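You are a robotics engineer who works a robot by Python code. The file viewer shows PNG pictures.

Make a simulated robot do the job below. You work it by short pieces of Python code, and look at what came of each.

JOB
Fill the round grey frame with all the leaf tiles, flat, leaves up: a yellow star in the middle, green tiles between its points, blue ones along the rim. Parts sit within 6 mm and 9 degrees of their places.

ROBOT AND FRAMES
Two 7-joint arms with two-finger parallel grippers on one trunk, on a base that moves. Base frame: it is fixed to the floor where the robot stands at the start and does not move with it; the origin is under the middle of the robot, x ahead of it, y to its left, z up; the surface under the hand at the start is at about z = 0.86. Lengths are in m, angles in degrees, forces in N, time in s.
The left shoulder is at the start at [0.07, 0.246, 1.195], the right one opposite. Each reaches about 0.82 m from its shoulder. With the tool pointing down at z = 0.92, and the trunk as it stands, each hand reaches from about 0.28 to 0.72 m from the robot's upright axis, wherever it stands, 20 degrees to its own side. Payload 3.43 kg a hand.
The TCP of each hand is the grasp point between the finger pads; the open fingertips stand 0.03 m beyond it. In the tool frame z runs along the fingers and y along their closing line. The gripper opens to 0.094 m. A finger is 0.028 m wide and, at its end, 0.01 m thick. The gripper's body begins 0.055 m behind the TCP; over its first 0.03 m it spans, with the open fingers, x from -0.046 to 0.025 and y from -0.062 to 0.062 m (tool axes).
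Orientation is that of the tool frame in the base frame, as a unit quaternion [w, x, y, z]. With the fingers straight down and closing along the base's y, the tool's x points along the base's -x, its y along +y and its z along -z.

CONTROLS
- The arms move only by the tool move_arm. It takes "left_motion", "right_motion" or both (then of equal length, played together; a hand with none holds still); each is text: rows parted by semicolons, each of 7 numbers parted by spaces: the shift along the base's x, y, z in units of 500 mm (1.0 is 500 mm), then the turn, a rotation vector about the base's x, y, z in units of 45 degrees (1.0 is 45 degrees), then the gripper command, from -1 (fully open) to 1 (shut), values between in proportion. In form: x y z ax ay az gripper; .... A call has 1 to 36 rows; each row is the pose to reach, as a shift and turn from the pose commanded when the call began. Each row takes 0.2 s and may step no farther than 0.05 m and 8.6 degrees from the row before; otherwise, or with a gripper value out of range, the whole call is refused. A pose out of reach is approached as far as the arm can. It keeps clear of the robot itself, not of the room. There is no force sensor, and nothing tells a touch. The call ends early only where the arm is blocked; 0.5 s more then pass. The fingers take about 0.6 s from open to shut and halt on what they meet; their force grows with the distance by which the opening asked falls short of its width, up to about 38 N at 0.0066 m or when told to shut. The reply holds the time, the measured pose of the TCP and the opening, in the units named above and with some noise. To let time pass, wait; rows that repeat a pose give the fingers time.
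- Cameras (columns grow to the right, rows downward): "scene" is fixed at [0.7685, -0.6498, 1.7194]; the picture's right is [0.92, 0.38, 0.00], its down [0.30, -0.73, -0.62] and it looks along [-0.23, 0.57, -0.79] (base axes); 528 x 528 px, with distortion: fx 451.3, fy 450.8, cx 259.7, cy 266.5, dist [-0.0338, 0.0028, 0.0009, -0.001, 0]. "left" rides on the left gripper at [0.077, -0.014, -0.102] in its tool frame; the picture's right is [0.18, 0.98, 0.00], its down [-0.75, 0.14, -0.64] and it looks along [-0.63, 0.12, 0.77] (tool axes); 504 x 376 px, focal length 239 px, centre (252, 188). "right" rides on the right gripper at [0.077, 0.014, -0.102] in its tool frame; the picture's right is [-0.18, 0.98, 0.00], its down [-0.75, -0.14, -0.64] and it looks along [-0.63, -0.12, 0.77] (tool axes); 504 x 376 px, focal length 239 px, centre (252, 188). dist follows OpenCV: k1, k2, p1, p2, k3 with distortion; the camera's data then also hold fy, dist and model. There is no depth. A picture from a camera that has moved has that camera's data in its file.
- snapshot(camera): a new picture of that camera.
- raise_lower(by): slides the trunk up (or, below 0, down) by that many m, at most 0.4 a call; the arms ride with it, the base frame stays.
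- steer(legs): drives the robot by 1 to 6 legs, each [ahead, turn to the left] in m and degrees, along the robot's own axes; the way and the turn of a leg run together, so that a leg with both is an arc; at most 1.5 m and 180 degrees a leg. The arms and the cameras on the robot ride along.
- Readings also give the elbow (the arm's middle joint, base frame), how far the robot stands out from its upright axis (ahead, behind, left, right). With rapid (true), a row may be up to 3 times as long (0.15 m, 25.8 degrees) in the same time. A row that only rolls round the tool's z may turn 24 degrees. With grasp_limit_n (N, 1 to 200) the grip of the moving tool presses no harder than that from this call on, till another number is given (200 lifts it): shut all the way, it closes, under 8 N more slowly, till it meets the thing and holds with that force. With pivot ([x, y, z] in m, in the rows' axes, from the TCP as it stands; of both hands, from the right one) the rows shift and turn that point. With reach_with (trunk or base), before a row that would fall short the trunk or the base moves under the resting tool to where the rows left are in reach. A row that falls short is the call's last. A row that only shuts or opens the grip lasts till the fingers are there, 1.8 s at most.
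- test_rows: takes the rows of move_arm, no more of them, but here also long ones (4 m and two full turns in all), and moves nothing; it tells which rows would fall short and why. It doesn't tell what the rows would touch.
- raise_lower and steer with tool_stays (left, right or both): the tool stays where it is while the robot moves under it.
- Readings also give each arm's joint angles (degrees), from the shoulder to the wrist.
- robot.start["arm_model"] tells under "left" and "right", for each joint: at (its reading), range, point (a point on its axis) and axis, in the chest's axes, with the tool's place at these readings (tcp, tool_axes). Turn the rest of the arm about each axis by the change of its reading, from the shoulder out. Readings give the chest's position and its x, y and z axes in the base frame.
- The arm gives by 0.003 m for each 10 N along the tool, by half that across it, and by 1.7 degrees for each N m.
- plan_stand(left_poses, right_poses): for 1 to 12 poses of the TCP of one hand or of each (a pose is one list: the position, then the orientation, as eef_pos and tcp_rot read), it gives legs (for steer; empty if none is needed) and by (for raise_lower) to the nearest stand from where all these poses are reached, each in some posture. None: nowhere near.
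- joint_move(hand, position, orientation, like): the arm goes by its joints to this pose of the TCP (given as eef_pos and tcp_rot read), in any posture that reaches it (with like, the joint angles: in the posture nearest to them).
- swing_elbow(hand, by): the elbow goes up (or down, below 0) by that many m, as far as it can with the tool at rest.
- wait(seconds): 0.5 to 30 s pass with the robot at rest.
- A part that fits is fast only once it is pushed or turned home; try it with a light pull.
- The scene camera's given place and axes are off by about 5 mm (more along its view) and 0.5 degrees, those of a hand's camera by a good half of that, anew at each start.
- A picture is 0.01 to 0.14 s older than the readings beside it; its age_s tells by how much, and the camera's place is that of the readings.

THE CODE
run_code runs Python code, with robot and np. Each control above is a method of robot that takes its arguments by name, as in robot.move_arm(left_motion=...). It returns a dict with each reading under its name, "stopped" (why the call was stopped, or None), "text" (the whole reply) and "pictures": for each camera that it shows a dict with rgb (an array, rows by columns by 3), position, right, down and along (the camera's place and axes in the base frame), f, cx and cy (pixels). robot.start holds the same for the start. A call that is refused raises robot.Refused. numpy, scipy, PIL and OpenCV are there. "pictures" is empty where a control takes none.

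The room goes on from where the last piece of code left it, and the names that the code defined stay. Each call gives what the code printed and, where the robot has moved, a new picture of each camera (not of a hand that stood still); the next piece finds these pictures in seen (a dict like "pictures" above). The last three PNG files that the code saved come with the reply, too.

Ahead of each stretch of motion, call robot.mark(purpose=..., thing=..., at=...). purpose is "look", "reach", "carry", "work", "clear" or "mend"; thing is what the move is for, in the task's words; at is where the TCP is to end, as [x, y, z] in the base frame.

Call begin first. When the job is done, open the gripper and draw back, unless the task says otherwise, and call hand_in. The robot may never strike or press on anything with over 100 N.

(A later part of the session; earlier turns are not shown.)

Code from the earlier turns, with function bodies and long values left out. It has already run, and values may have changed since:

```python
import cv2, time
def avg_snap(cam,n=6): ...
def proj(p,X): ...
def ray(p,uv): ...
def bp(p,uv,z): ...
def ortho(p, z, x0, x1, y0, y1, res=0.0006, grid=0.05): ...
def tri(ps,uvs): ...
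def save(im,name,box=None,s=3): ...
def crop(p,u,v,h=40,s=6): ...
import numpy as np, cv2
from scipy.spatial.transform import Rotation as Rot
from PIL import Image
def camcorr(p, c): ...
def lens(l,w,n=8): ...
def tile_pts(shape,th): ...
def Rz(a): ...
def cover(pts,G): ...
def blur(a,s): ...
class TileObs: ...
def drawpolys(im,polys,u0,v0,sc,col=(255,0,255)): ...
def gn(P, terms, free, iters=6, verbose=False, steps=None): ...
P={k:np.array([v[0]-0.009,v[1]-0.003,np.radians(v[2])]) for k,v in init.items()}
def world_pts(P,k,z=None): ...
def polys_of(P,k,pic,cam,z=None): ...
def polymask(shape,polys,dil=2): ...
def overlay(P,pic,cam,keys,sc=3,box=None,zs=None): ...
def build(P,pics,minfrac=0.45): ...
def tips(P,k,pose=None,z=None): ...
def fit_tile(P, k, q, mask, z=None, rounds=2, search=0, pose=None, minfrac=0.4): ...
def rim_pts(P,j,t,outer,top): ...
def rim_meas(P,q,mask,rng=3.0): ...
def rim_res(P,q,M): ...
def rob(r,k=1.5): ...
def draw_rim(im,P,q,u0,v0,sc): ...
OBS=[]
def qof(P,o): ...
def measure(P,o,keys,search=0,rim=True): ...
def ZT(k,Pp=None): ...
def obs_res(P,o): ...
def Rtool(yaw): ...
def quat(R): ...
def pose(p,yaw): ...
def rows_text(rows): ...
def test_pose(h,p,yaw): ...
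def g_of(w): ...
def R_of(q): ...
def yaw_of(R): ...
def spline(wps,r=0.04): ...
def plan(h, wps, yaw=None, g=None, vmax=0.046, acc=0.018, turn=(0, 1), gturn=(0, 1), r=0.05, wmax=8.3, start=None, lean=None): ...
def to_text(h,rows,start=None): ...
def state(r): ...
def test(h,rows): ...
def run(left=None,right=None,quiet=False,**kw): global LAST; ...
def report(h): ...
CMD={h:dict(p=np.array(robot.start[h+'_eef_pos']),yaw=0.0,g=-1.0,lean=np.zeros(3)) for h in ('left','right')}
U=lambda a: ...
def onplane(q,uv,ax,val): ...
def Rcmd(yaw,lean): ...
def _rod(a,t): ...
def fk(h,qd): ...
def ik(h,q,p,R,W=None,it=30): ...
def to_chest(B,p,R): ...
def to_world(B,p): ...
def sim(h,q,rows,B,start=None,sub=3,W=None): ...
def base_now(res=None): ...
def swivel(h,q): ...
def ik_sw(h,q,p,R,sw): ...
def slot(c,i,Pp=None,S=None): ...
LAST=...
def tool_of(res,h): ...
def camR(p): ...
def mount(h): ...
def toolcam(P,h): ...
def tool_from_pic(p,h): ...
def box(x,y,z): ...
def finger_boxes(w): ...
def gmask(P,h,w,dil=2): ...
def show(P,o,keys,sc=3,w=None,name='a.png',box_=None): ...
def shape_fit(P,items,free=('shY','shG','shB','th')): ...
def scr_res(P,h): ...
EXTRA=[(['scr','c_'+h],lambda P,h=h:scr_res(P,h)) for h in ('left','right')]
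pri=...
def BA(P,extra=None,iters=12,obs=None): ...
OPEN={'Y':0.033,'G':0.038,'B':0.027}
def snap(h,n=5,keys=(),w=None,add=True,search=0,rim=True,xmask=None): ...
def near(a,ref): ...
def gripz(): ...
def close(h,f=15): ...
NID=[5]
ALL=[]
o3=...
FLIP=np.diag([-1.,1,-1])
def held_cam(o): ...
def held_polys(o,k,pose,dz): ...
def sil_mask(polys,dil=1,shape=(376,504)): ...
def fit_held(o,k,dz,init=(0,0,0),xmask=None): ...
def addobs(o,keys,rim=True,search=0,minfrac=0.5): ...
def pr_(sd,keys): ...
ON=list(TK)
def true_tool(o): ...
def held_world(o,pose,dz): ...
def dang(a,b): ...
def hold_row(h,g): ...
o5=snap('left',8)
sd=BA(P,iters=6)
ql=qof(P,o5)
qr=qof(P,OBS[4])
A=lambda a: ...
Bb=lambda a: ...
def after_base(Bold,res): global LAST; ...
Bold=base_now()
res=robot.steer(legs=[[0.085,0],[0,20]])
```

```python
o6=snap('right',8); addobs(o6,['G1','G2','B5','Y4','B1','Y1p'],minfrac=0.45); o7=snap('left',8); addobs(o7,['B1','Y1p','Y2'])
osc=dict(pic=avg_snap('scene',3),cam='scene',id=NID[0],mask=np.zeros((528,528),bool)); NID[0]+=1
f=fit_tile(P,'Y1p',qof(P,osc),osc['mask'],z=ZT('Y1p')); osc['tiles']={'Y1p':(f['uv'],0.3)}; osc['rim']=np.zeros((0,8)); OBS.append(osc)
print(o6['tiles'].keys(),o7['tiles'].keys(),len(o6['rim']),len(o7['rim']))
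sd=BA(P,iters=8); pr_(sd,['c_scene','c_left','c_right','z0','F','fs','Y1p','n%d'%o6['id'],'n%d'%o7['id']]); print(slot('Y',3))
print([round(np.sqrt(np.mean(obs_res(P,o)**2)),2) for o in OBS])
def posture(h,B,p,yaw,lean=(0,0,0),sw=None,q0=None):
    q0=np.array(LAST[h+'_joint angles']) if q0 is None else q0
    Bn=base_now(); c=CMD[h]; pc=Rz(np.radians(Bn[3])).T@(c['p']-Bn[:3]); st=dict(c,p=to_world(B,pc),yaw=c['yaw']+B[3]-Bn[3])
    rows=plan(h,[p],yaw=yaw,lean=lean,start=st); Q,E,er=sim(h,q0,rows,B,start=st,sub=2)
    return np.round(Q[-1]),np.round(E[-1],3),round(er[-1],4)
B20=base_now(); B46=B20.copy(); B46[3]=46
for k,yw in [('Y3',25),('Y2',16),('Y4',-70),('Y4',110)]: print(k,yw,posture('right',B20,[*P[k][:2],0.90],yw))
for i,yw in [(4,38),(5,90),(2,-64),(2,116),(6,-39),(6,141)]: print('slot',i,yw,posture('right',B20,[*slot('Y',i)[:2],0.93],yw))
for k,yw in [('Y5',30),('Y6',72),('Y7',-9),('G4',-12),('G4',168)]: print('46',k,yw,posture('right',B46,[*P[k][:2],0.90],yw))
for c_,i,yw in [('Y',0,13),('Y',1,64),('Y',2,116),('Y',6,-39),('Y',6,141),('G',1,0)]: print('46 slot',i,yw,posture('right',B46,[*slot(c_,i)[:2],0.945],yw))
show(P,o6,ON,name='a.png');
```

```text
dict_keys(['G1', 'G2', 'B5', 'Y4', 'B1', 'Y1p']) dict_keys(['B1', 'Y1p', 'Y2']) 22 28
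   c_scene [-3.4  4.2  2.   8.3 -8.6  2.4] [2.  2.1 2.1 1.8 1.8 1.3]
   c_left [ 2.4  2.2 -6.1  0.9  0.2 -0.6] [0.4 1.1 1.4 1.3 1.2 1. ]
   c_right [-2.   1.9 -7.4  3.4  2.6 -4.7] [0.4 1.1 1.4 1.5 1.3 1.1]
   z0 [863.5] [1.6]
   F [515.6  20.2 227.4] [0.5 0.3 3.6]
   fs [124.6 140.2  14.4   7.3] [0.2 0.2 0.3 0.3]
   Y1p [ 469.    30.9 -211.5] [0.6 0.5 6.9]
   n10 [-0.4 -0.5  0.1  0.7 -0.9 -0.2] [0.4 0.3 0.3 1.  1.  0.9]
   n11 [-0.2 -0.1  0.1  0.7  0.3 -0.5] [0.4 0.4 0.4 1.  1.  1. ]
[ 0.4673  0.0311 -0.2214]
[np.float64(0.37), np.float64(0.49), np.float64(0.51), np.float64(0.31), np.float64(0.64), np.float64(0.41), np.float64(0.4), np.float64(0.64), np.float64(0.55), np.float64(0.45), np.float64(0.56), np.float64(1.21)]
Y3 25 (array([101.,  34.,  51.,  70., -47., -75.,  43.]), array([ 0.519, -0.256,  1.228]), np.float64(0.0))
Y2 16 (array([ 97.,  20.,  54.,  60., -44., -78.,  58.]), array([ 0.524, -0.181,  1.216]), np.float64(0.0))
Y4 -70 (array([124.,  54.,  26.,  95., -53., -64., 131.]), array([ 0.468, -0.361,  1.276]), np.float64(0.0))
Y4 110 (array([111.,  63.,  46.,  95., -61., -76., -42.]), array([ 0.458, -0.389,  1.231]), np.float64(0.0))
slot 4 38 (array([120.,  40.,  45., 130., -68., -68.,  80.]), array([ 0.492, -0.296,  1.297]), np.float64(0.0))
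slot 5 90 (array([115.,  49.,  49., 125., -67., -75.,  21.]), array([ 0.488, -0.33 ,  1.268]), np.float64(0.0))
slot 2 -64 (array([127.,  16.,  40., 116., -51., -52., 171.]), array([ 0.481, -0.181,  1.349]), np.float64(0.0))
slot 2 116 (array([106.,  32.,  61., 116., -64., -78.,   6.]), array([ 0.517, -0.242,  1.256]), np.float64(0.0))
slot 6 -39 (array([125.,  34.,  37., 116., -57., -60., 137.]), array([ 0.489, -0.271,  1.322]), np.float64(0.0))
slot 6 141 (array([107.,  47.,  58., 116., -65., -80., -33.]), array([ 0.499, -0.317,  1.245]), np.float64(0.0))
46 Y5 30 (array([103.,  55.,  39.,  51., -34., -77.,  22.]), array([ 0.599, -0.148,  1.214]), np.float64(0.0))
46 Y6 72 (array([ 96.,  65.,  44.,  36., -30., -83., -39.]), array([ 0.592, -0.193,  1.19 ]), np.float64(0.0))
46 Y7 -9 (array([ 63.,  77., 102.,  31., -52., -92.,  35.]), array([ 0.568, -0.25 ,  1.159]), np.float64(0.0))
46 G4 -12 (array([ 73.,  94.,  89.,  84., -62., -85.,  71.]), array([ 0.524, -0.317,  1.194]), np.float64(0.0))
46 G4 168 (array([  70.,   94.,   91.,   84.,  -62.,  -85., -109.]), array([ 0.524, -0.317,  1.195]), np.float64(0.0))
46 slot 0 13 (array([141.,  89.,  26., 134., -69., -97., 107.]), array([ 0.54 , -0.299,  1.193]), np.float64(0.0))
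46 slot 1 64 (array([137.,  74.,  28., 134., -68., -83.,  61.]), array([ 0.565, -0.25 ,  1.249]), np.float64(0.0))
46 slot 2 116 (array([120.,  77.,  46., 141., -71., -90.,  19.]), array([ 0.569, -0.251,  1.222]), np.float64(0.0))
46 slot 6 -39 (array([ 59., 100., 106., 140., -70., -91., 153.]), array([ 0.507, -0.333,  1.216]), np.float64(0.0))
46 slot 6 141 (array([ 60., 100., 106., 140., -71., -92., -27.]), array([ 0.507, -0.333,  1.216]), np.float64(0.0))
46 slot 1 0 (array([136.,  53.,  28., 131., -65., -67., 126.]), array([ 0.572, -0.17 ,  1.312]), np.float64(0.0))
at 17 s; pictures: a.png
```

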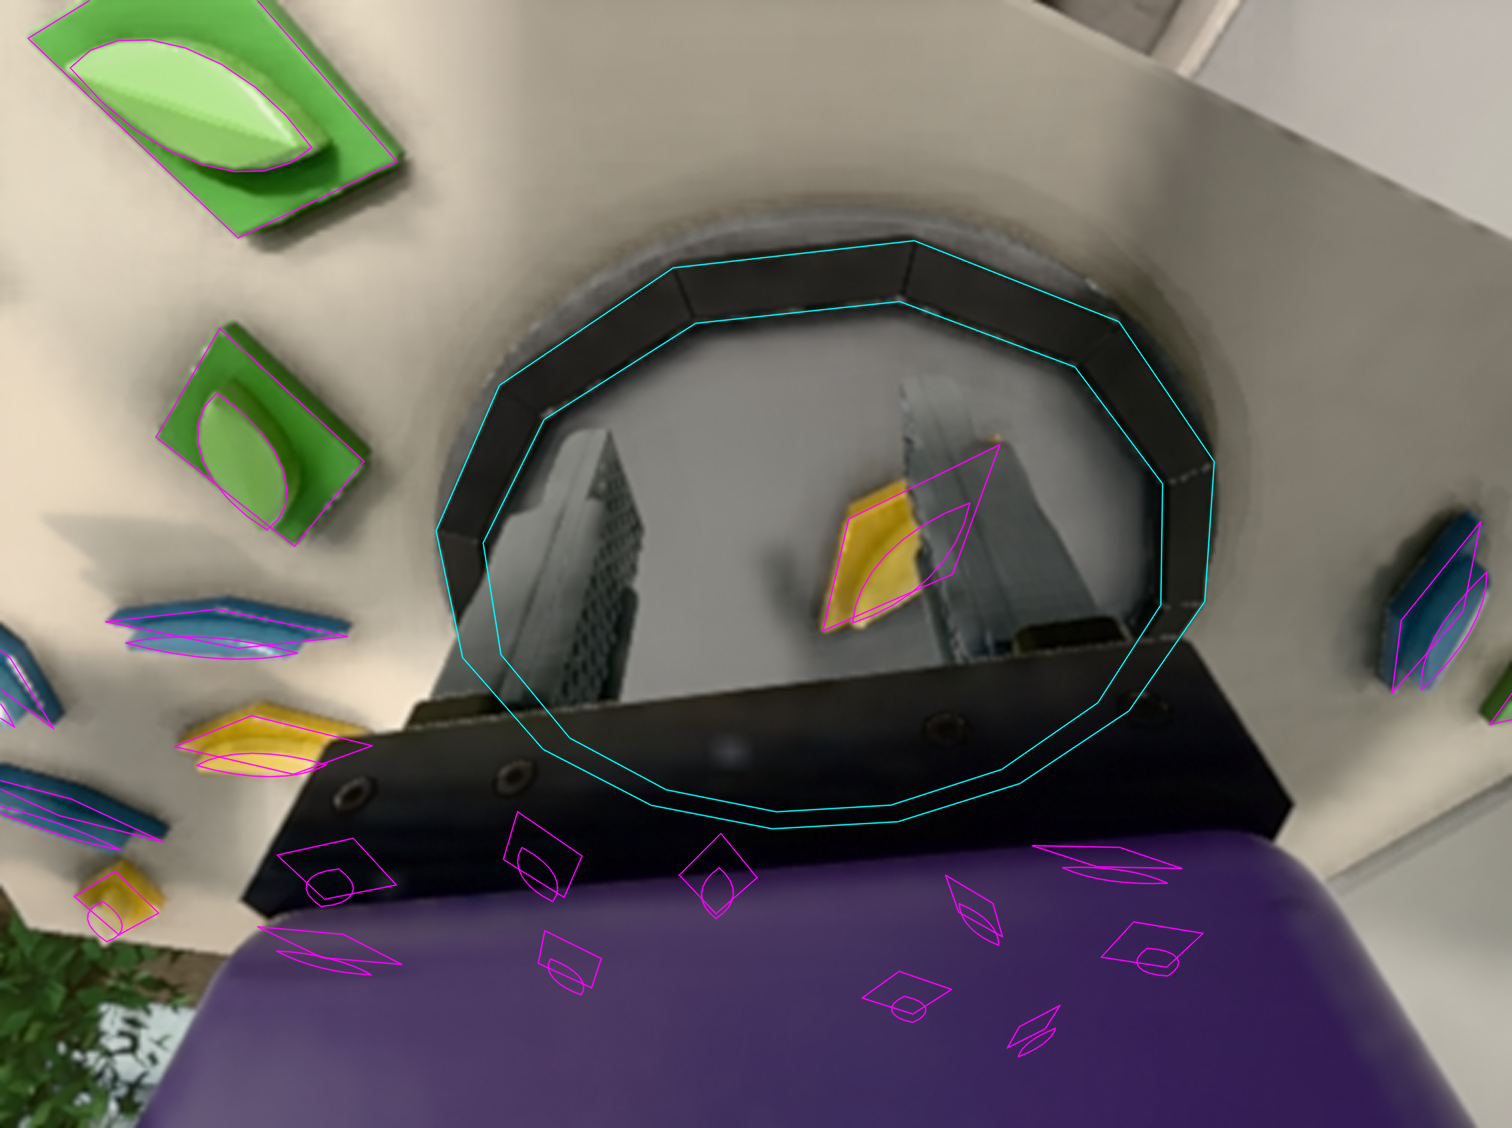

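```python
src=open('lib.py').read(); src=src[src.index('def gn('):].replace('steps=None','h=5e-5,tol=1e-4').replace('h=5e-5; o=','o=').replace('1e-4*c0','tol*c0').replace('    lam=1e-4\n','    lam=1e-4 if h>1e-5 else 1e-7\n').replace('max(lam/5,1e-7)','max(lam/5,1e-9)')
exec(src)
def BA(P,extra=None,iters=12,obs=None):
    terms=list(pri)+list(EXTRA if extra is None else extra); keys=set()
    for o in (OBS if obs is None else obs):
        nm=['c_'+o['cam'],'z0','F','fs']+list(o['tiles']); keys|=set(o['tiles'])
        n='n%d'%o['id']
        if n in P:
            nm.append(n); keys.add(n); terms.append(([n],lambda P,n=n:P[n]/np.array([.0006]*3+[.0012]*3)))
        terms.append((nm,lambda P,o=o:obs_res(P,o)))
    terms.append((['z0'],lambda P:(P['z0']-0.86)/0.004))
    free=sorted(keys)+['c_scene','c_left','c_right','z0','F','fs','scr']
    return gn(P,terms,free,iters=iters,h=1e-7,tol=1e-5)
t0=time.time(); sd=BA(P,iters=15); print(time.time()-t0); pr_(sd,['c_scene','c_left','c_right','z0','F','fs','Y1p','scr']); print(slot('Y',3))
print([round(np.sqrt(np.mean(obs_res(P,o)**2)),2) for o in OBS])
def fing_view(o,w,bx):
    im=show(P,dict(o,id=-5),[],sc=10,name=None,box_=bx); q=toolcam(P,o['cam'])
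    for s in (-1,1):
        for x in (-.014,0,.014):
            uv=(proj(q,np.array([x,s*w/2,0.03]))-bx[:2]+.5)*10-.5; cv2.circle(im,(int(uv[0]),int(uv[1])),4,(255,0,0),-1)
    return im
a=np.hstack([fing_view(OBS[3],.094,(135,110,195,200)),fing_view(OBS[3],.094,(300,135,360,225))]); Image.fromarray(a).save('a.png')
a=np.hstack([fing_view(OBS[2],.094,(150,135,210,225)),fing_view(OBS[2],.094,(310,110,370,200))]); Image.fromarray(a).save('b.png')
```

```text
2.147796154022217
   c_scene [-4.   3.3  3.9  5.5 -8.8  2.2] [2.1 2.2 2.2 1.9 1.8 1.4]
   c_left [ 2.  -0.9 -3.7  0.4  0.5 -0.7] [0.4 1.2 1.5 1.3 1.2 1.1]
   c_right [-1.6 -1.2 -5.   3.   2.  -4.7] [0.4 1.2 1.5 1.6 1.4 1.2]
   z0 [859.7] [1.9]
   F [514.7  20.  227.4] [0.6 0.3 3.6]
   fs [124.6 140.   14.5   7.3] [0.2 0.2 0.3 0.3]
   Y1p [ 468.1   30.6 -211.1] [0.7 0.5 6.9]
   scr [ 24.6 -63.9  38.5  21.1] [1.5 2.1 1.1 0.6]
[ 0.4663  0.0308 -0.2214]
[np.float64(0.37), np.float64(0.49), np.float64(0.5), np.float64(0.31), np.float64(0.46), np.float64(0.38), np.float64(0.39), np.float64(0.64), np.float64(0.53), np.float64(0.45), np.float64(0.55), np.float64(1.22)]
at 17 s; pictures: a.png, b.png
```

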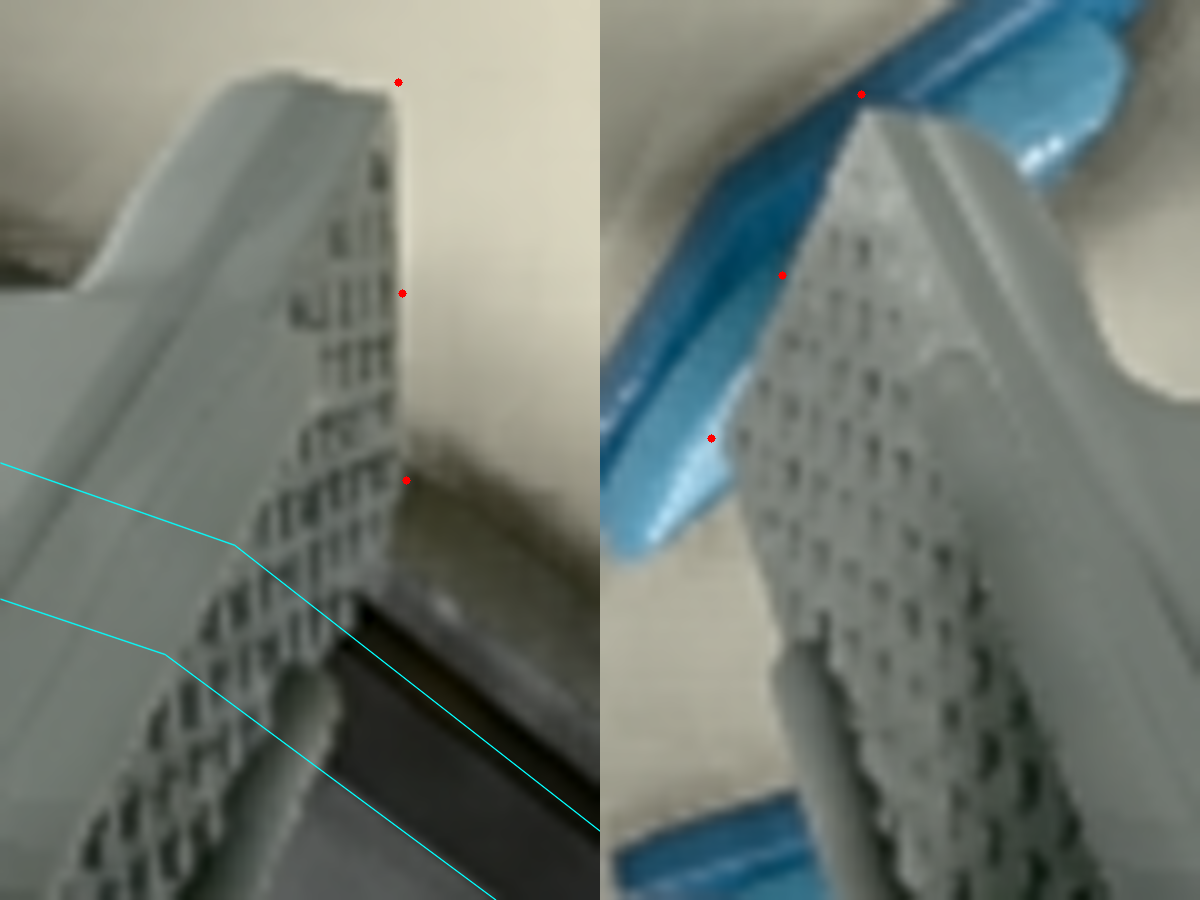

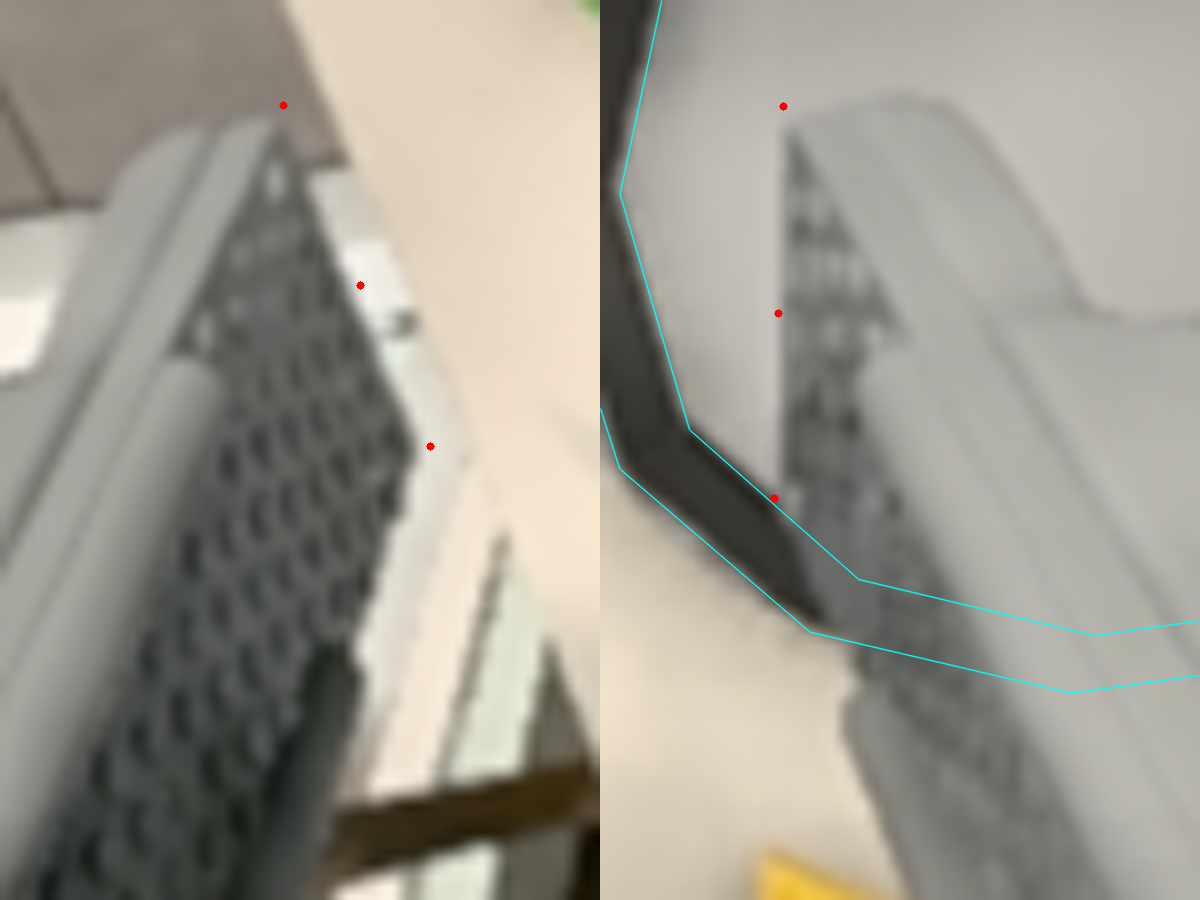

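```python
P['fs']=np.r_[P['fs'],0.016]
src=open('lib2.py').read(); src=src[src.index('def rim_pts'):src.index('def rim_meas')].replace("=P['fs'];","=P['fs'][:4];"); exec(src)
def ZT(k,Pp=None):
    Pp=P if Pp is None else Pp
    return Pp['z0'][0]+(Pp['fs'][4] if k.endswith('p') else 0)
sd=BA(P,iters=15); pr_(sd,['c_left','c_right','z0','F','fs','Y1p']); print(slot('Y',3)); print([round(np.sqrt(np.mean(obs_res(P,o)**2)),2) for o in OBS])
lib9 = r'''
HOV=0.034; HOVP=0.017
def obstacles(h,Q,B):
    # smallest clearances of arm links to the wall, the counter, the glass and the jug
    w=c=g=9
    for q in Q:
        tcp,R,pts,_=fk(h,q); s,e,wr=to_world(B,pts[[1,3,5]]); tcp=to_world(B,tcp); Rw=Rz(np.radians(B[3]))@R
        sp=[(s+(e-s)*t,0.062) for t in (0,.33,.66)]+[(e,0.075)]+[(e+(wr-e)*t,0.05) for t in (.25,.5,.75)]+[(wr,0.06),(tcp+Rw@[0,0,-0.13],0.042),(tcp+Rw@[0.082,0,-0.112],0.035)]
        sp+=[(tcp+Rw@[x,y,z],0.002) for x in (-0.046,0.025) for y in (-0.045,0.045) for z in (-0.055,-0.10)]
        for p,r in sp:
            w=min(w,0.42-p[1]-r); c=min(c,np.linalg.norm([max(0.50-p[0],0),max(p[1]+0.368,0),max(p[2]-1.045,0)])-r)
            for (x,y,rr,zt) in ((0.722,-0.455,0.042,1.17),(0.88,-0.48,0.068,1.28)):
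                g=min(g,np.hypot(max(np.hypot(p[0]-x,p[1]-y)-rr,0),max(p[2]-zt,0))-r)
    return round(w,3),round(c,3),round(g,3)
def checked(h,rows,purpose,thing,at,minclear=0.008,**kw):
    B=base_now(); Q,E,er=sim(h,LAST[h+'_joint angles'],rows,B,sub=2); ob=obstacles(h,Q,B); t=test(h,rows)
    print(purpose,len(rows),'rows; sim end',np.round(Q[-1]),'clear wall,counter,glass',[float(v) for v in ob],'' if t.startswith('every') else t)
    if not t.startswith('every') or min(ob)<minclear: raise RuntimeError('not run')
    robot.mark(purpose=purpose,thing=thing,at=[float(v) for v in at]); return run(**{h:rows},**kw)
NAME={'Y':'yellow leaf tile','G':'green leaf tile','B':'blue leaf tile'}
def tile_grip_point(pose,yaw,lean,along=0.0):
    # TCP such that the fingertips' middle stands just above the rhomb
    R=Rcmd(yaw,lean); tip=np.r_[pose[:2],gripz()-0.030+0.012*abs(np.sin(np.radians(lean[1])))+0.012*abs(np.sin(np.radians(lean[0])))]
    tip[:2]+=along*np.array([np.cos(np.radians(yaw)),np.sin(np.radians(yaw))])
    return tip+[0,0,0.004]-R@np.array([0,0,0.026])
def reach(h,k,yawref,lean=(0,0,0),via=(),zt=None,along=0.0,turn=('0.03','0.01'),**kw):
    c=CMD[h]; yaw=near(np.degrees(P[k][2]),yawref); g=tile_grip_point(P[k],yaw,lean,along); hv=g+[0,0,HOV]
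    zt=max(hv[2]+0.015,0.958) if zt is None else zt
    wps=([[c['p'][0],c['p'][1],zt]] if c['p'][2]<zt-0.01 else [])+list(via)+[[hv[0],hv[1],zt-0.004],hv]
    rows=plan(h,wps,yaw=yaw,lean=lean,g=g_of(OPEN[k[0]]),turn=turn if c['p'][2]<zt-0.01 else (0,'0.01'),gturn=('0.04',0.8))
    checked(h,rows,'reach',NAME[k[0]],g,**kw); CUR[h]=dict(k=k,along=along)
    o=snap(h); addobs(o,[j for j in ON if np.linalg.norm(P[j][:2]-P[k][:2])<0.16],search=0.002); CUR[h]['o']=o
    old=P[k].copy(); sd=BA(P,iters=4); print('  seen',list(o['tiles']),'moved mm',np.round((P[k]-old)*[1e3,1e3,57.3],1),'n',np.round(P['n%d'%o['id']]*1e3,1))
    return o
def grasp(h,force=15):
    u=CUR[h]; k=u['k']; o=u['o']; c=CMD[h]; assert k in o['tiles'],'tile not seen'
    f=fit_tile(P,k,qof(P,o),o['mask']); t,R=true_tool(o)
    dyaw=np.degrees(Rot.from_matrix(R@Rcmd(c['yaw'],c['lean']).T).as_rotvec())[2]
    yaw=near(np.degrees(f['pose'][2])-dyaw,c['yaw']); g=tile_grip_point(f['pose'],yaw,c['lean'],u['along']); g[:2]-=(t-c['p'])[:2]
    print('  correction mm',np.round((g-c['p'])*1e3,1),'deg',round(yaw-c['yaw'],1),'true z - cmd',round((t-c['p'])[2]*1e3,1))
    assert np.linalg.norm((g-c['p'])[:2])<0.008
    rows=plan(h,[g+[0,0,0.016],g],yaw=yaw,turn=(0,0.5),acc=0.008,r=0.012)
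    robot.mark(purpose='reach',thing=NAME[k[0]],at=[float(v) for v in g]); run(**{h:rows},quiet=True); close(h,force); report(h)
    o2=snap(h); u['zg']=g[2]; u['dz']=P['z0'][0]-g[2]-np.mean([(t-c['p'])[2]+0*g[2],o2['err'][2],0]) if False else P['z0'][0]-g[2]-o2['err'][2]*0.5
    Rl=Rot.from_rotvec(np.radians(c['lean'])).as_matrix()@FLIP; init=Rl@np.array([0,0,0.026]); init=[init[0]-u['along'],init[1],0]
    f=fit_held(o2,k,u['dz'],init=init); u['held']=[f['pose']]; u['og']=o2; ON.remove(k)
    print('  held',np.round(f['pose']*[1e3,1e3,57.3],1),'rms',round(f['rms'],1))
    w=LAST[h+'_grip_width']; assert abs(w-2*P['sh'+k[0]][3]+0.001)<0.003,'width'
def look_held(h):
    u=CUR[h]; k=u['k']; o=snap(h,6); q=qof(P,o); xm=np.zeros_like(o['mask']); pl=held_polys(o,k,u['held'][-1],u['dz']); own=sil_mask(pl,0)
    for j in ON:
        W=world_pts(P,j,ZT(j))
        if j.endswith('p') and ((W[0]-q['position'])@q['along']).min()>0.04: xm|=sil_mask([proj(q,a) for a in W],1)
    f=fit_held(o,k,u['dz'],init=u['held'][-1],xmask=xm&~own); u['held'].append(f['pose'])
    o['mask']|=sil_mask(held_polys(o,k,f['pose'],u['dz']),2)
    addobs(o,[j for j in ON if np.linalg.norm(P[j][:2]-CMD[h]['p'][:2])<0.16]); sd=BA(P,iters=4); u['o']=o
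    print('  held',np.round(f['pose']*[1e3,1e3,57.3],1),'rms',round(f['rms'],1),'seen',list(o['tiles']),'rim',len(o['rim']),'n',np.round(P['n%d'%o['id']]*1e3,1),'res',round(np.sqrt(np.mean(obs_res(P,o)**2)),2))
    return o
def carry(h,i,yawref,via=(),zt=None,lean=None,turn=('0.025','0.02'),**kw):
    u=CUR[h]; k=u['k']; c=CMD[h]; u['slot']=i; s=target(k[0],i); hp=u['held'][-1]
    yaw=near(np.degrees(s[2]-hp[2]),yawref); xy=s[:2]-(Rz(np.radians(yaw))@[hp[0],hp[1],0])[:2]
    zp=u['zg']+P['fs'][4]; zt=zp+0.042 if zt is None else zt
    rows=plan(h,[[c['p'][0],c['p'][1],zt]]+list(via)+[[xy[0],xy[1],zt],[xy[0],xy[1],zp+HOVP]],yaw=yaw,turn=turn,r=0.028,lean=lean)
    checked(h,rows,'carry',NAME[k[0]],[xy[0],xy[1],zp],**kw); o=look_held(h); view(h); return o
def corners(c,pose):
    A,Bb=P['sh'+c][:2]; return np.array([[A,0],[0,Bb],[-A,0],[0,-Bb]])@Rz(pose[2])[:2,:2].T+pose[:2]
def gap(a,b):
    best=-9
    for p,q in ((a,b),(b,a)):
        for i in range(len(p)):
            e=p[(i+1)%len(p)]-p[i]; n=np.array([e[1],-e[0]])/np.linalg.norm(e); best=max(best,((q-p[i])@n).min())
    return best
def gaps(c,pose,skip=None):
    a=corners(c,pose); out={}
    for j in ON:
        if j.endswith('p') and j!=skip:
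            g=gap(a,corners(j[0],P[j]))
            if g<0.006: out[j]=round(g*1e3,1)
    x,y,ph=P['F']; an=ph+(np.arange(14)+.5)*np.pi/7; g=P['fs'][0]*np.cos(np.pi/14)-((a-[x,y])@np.stack([np.cos(an),np.sin(an)])).max()
    if g<0.008: out['rim']=round(g*1e3,1)
    return {k:float(v) for k,v in out.items()}
def target(c,i): return slot(c,i)+ADJ.get((c,i),0)
def held_now(h): u=CUR[h]; return held_world(u['o'],np.mean(u['held'][-2:],0),u['dz'])
def view(h,name='a.png',sc=4,bx=(90,10,410,250)):
    u=CUR[h]; o=u['o']; im=show(P,o,[j for j in ON if j.endswith('p')],sc=sc,name=None,box_=bx)
    drawpolys(im,held_polys(o,u['k'],np.mean(u['held'][-2:],0),u['dz']),bx[0],bx[1],sc,(255,60,0)); Image.fromarray(im).save(name)
    hw,zb=held_now(h); s=target(u['k'][0],u['slot']); print('  off target mm,deg',np.round([*(hw-s)[:2]*1e3,np.degrees(dang(hw[2],s[2]))],1),'height',round((zb-ZT('p'))*1e3,1),'gaps now',gaps(u['k'][0],hw),'at target',gaps(u['k'][0],s))
def lower(h,dzx=0.0):
    u=CUR[h]; k=u['k']; c=CMD[h]; hw,zb=held_now(h); s=target(k[0],u['slot'])
    tg=np.r_[c['p'][:2]+s[:2]-hw[:2],u['zg']+P['fs'][4]+dzx]; yaw=c['yaw']+np.degrees(dang(s[2],hw[2])); assert np.linalg.norm((tg-c['p'])[:2])<0.006
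    rows=plan(h,[tg+[0,0,0.012],tg],yaw=yaw,turn=(0,0.35),acc=0.003,r=0.004)
    robot.mark(purpose='carry',thing=NAME[k[0]],at=[float(v) for v in tg]); run(**{h:rows}); look_held(h); view(h)
def release(h,w=None):
    u=CUR[h]; k=u['k']; hw,zb=held_now(h); P[k+'p']=hw; ON.append(k+'p'); WHERE[k+'p']=u['slot']
    o=u['o']; o['tiles'][k+'p']=(proj(qof(P,o),tips(P,k+'p',z=ZT('p'))),0.8)
    robot.mark(purpose='clear',thing=NAME[k[0]],at=[float(v) for v in CMD[h]['p']]); run(**{h:[hold_row(h,g_of(OPEN[k[0]] if w is None else w))]},quiet=True)
    o=snap(h); addobs(o,[j for j in ON if j.endswith('p') and np.linalg.norm(P[j][:2]-CMD[h]['p'][:2])<0.12]); BA(P,iters=4); placed([k+'p'])
def placed(keys=None):
    for j in (keys or [j for j in ON if j.endswith('p')]):
        s=slot(j[0],WHERE[j]); print('  ',j,'slot',WHERE[j],'off',np.round([*(P[j]-s)[:2]*1e3,np.degrees(dang(P[j][2],s[2]))],1),gaps(j[0],P[j],j))
'''
open('lib9.py','w').write(lib9); exec(lib9); CUR={}; ADJ={}; WHERE={'Y1p':3}
placed()
o=reach('right','Y3',25); show(P,o,ON,w=o['w']);
```

```text
c_left [ 2.  -0.9 -3.7  0.6  0.5 -0.7] [0.4 1.2 1.5 1.3 1.2 1.1]
   c_right [-1.6 -1.3 -5.   3.   1.9 -4.7] [0.4 1.2 1.5 1.6 1.4 1.2]
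   z0 [859.6] [1.9]
   F [514.7  20.  227.1] [0.6 0.3 3.5]
   fs [124.6 140.1  14.3   7.5  15.9] [0.2 0.2 0.3 0.3 0.5]
   Y1p [ 467.2   31.2 -212.7] [0.7 0.5 7. ]
[ 0.4664  0.0308 -0.2217]
[np.float64(0.37), np.float64(0.49), np.float64(0.51), np.float64(0.31), np.float64(0.46), np.float64(0.38), np.float64(0.38), np.float64(0.63), np.float64(0.53), np.float64(0.47), np.float64(0.53), np.float64(0.52)]
   Y1p slot 3 off [0.8 0.3 0.5] {}
reach 10 rows; sim end [106.  35.  51.  72. -45. -79.  45.] clear wall,counter,glass [0.393, 0.152, 0.177] 
right t 19.9 pos [0.7485, -0.0522, 0.9345] err mm [ 2.  -0.9  1.2] deg [0.04 0.36 0.2 ] w 0.0329 
   q [106.7, 34.5, 49.0, 71.6, -42.8, -78.3, 43.9] elbow [0.5126, -0.2573, 1.2468] out [0.667, 0.272, 0.311, 0.47] chest [0.0851, 0.0004, 1.1939]
  seen ['Y2', 'Y3', 'G4'] moved mm [ 0.1 -0.1  0.1] n [-0.3 -0.1  0.2  0.  -0.4 -0.1]
at 20 s; pictures: scene, right, a.png
```

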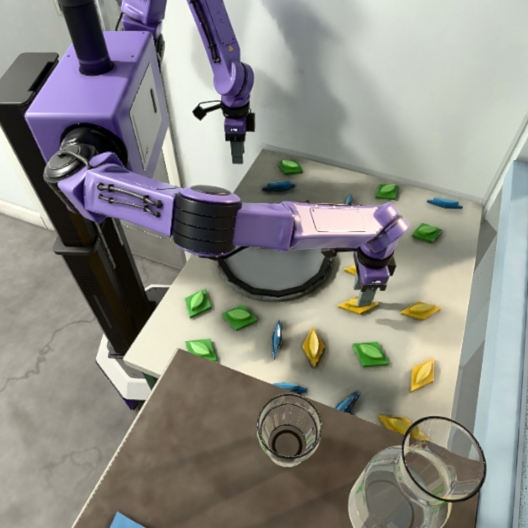

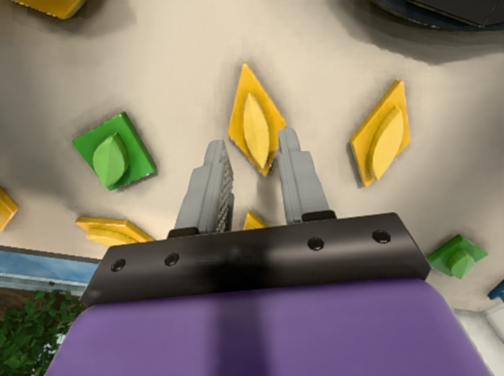

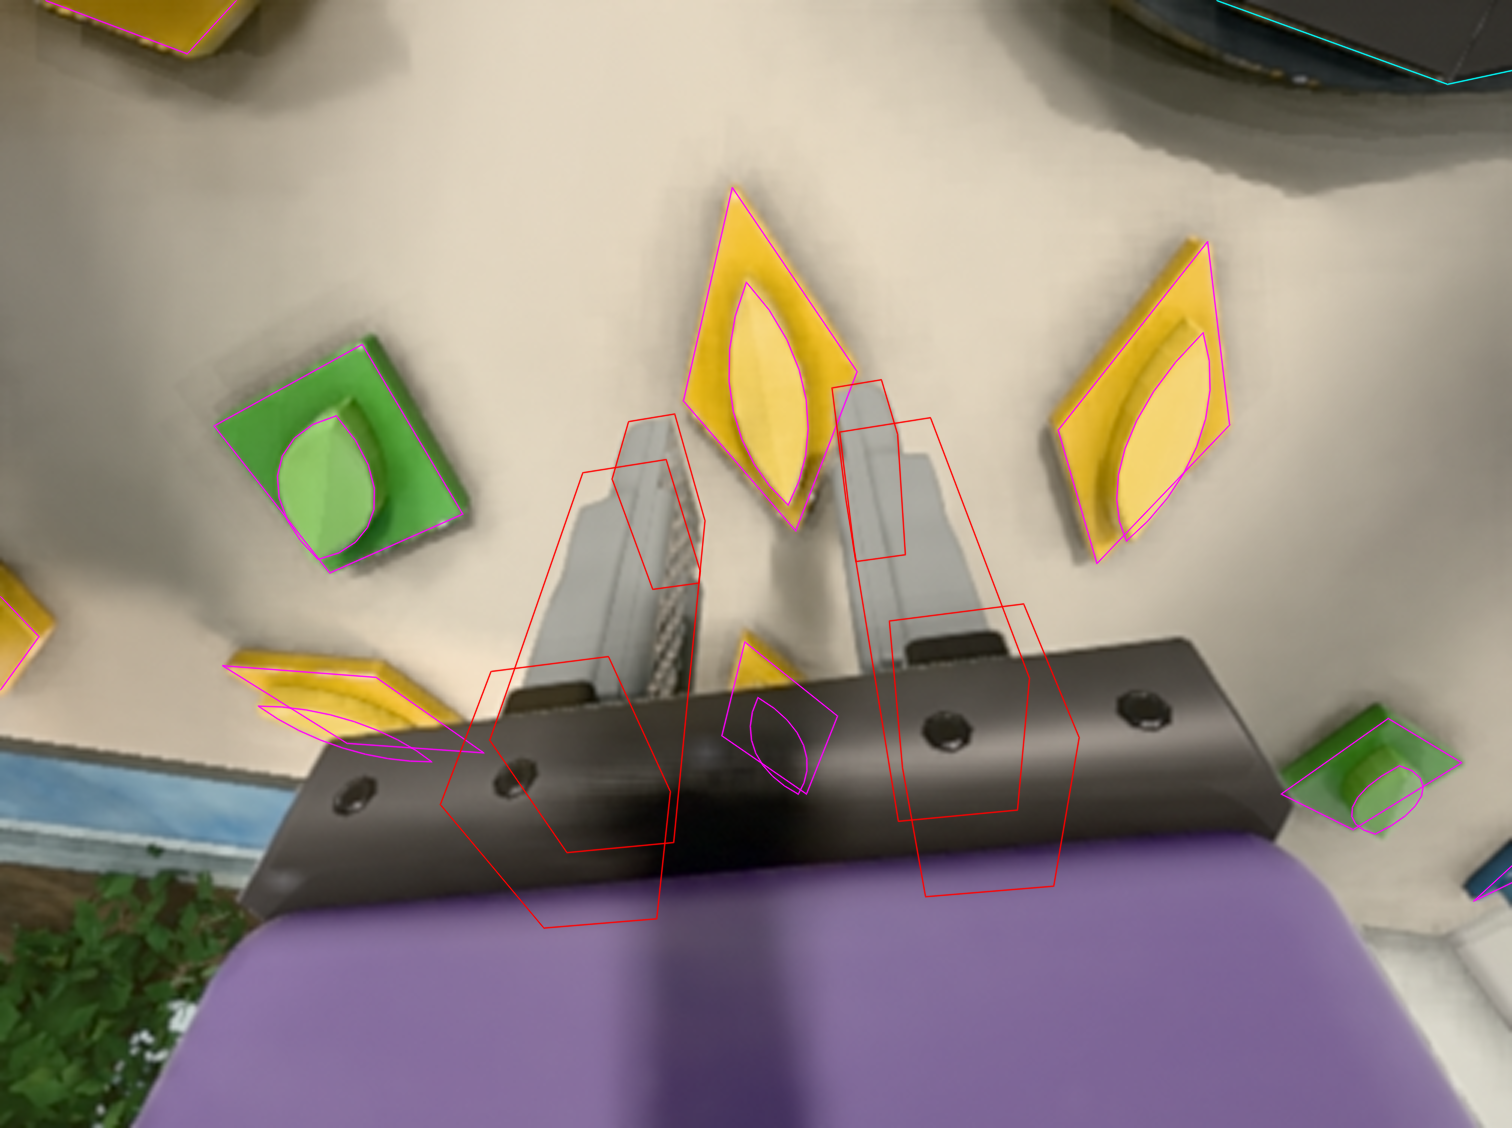

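```python
grasp('right'); carry('right',4,38);
```

```text
correction mm [ -0.1   1.5 -33.9] deg -0.0 true z - cmd 0.6
right t 22.3 pos [0.7469, -0.0503, 0.9005] err mm [ 0.6 -0.5  1.1] deg [-0.11 -0.02  0.21] w 0.0174 
   q [101.8, 33.5, 49.9, 69.5, -45.9, -74.7, 42.8] elbow [0.5197, -0.2511, 1.2313] out [0.666, 0.272, 0.311, 0.465] chest [0.0838, 0.0007, 1.1961]
  held [-0.1 -0.7 -0.5] rms 9.9
carry 10 rows; sim end [122.  40.  44. 130. -67. -67.  78.] clear wall,counter,glass [0.364, 0.146, 0.177] 
right t 25.0 pos [0.4755, -0.011, 0.9338] err mm [-0.2 -0.7  1.5] deg [-0.18  0.18  0.19] w 0.0173 
   q [121.6, 39.8, 44.7, 129.8, -66.4, -67.3, 77.8] elbow [0.494, -0.2932, 1.3017] out [0.416, 0.272, 0.311, 0.493] chest [0.084, -0.0007, 1.196]
  held [-0.9 -0.6 -0.2] rms 11.5 seen ['Y1p'] rim 43 n [-0.   0.4 -0.1 -0.5  0.1  0.1] res 0.47
  off target mm,deg [-0.1 -1.7  0.2] height 16.9 gaps now {'Y1p': 3.8} at target {'Y1p': 2.2}
at 25 s; pictures: scene, right, a.png
```

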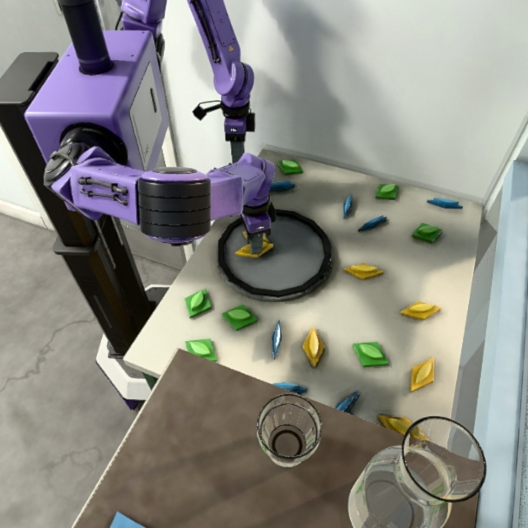

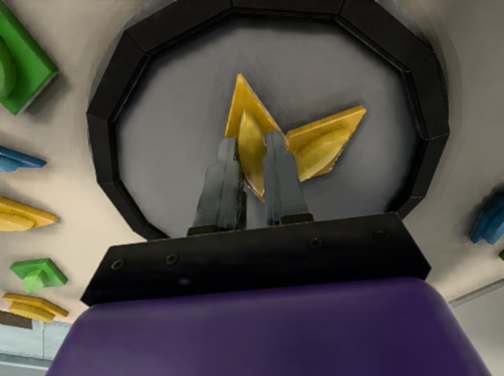

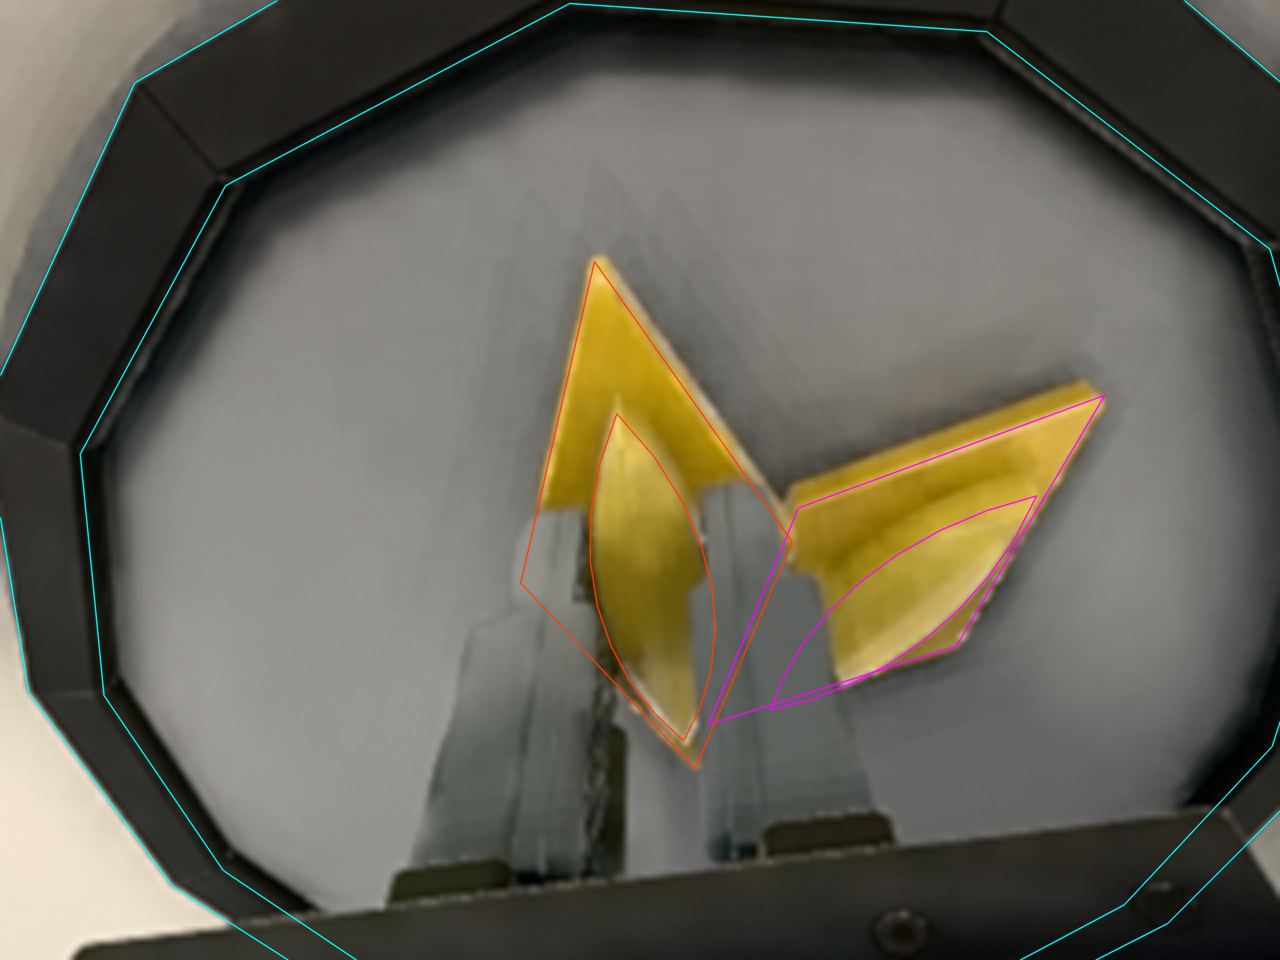

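```python
def zoomfit(o,k,held=None,h=55,sc=6):
    q=qof(P,o)
    if held is None:
        f=o['fits'][k]; pl=[proj(q,w@Rz(f['pose'][2]).T+[*f['pose'][:2],ZT(k)]) for w in tile_pts(P['sh'+k[0]],P['th'])]
    else: pl=held
    c=np.round(np.vstack(pl[:2]).mean(0)).astype(int); im=crop(o['pic'],c[0],c[1],h,sc)
    raw=im.copy()
    for i,col in ((0,(0,0,255)),(1,(255,0,255)),(3,(255,0,0))):
        qq=(pl[i]-c+h)*sc
        if i<2:
            for a,b in zip(qq,np.roll(qq,-1,0)):
                for t in np.linspace(0,1,9): cv2.circle(im,tuple(int(v) for v in (a+(b-a)*t)*16),22,col,-1,cv2.LINE_AA,4)
        else:
            for a in qq: cv2.circle(im,tuple(int(v) for v in a*16),22,col,-1,cv2.LINE_AA,4)
    return im
oh=ALL[-3]; u=CUR['right']
Image.fromarray(np.vstack([np.hstack([zoomfit(oh,'Y2',h=62),zoomfit(oh,'G4',h=62)]),np.hstack([zoomfit(oh,'Y3',h=62),zoomfit(o6,'G1',h=62)])])).save('a.png')
Image.fromarray(np.hstack([zoomfit(u['og'],'Y3',held_polys(u['og'],'Y3',u['held'][0],u['dz']),h=72,sc=5),zoomfit(u['o'],'Y3',held_polys(u['o'],'Y3',u['held'][1],u['dz']),h=72,sc=5)])).save('b.png')
print(shape_fit(P,[(oh,'Y2'),(oh,'Y3'),(oh,'G4'),(o6,'G1'),(o6,'G2'),(o6,'B5'),(o7,'B1'),(o5,'G7'),(OBS[3],'Y1'),(o3,'B2')]))
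```

```text
{'shY': array([0.0467, 0.0229, 0.0308, 0.0091]), 'shG': array([0.0414, 0.0331, 0.026 , 0.0118]), 'shB': array([0.0474, 0.0124, 0.0329, 0.0063]), 'th': array([0.0072, 0.018 ])}
at 25 s; pictures: a.png, b.png
```

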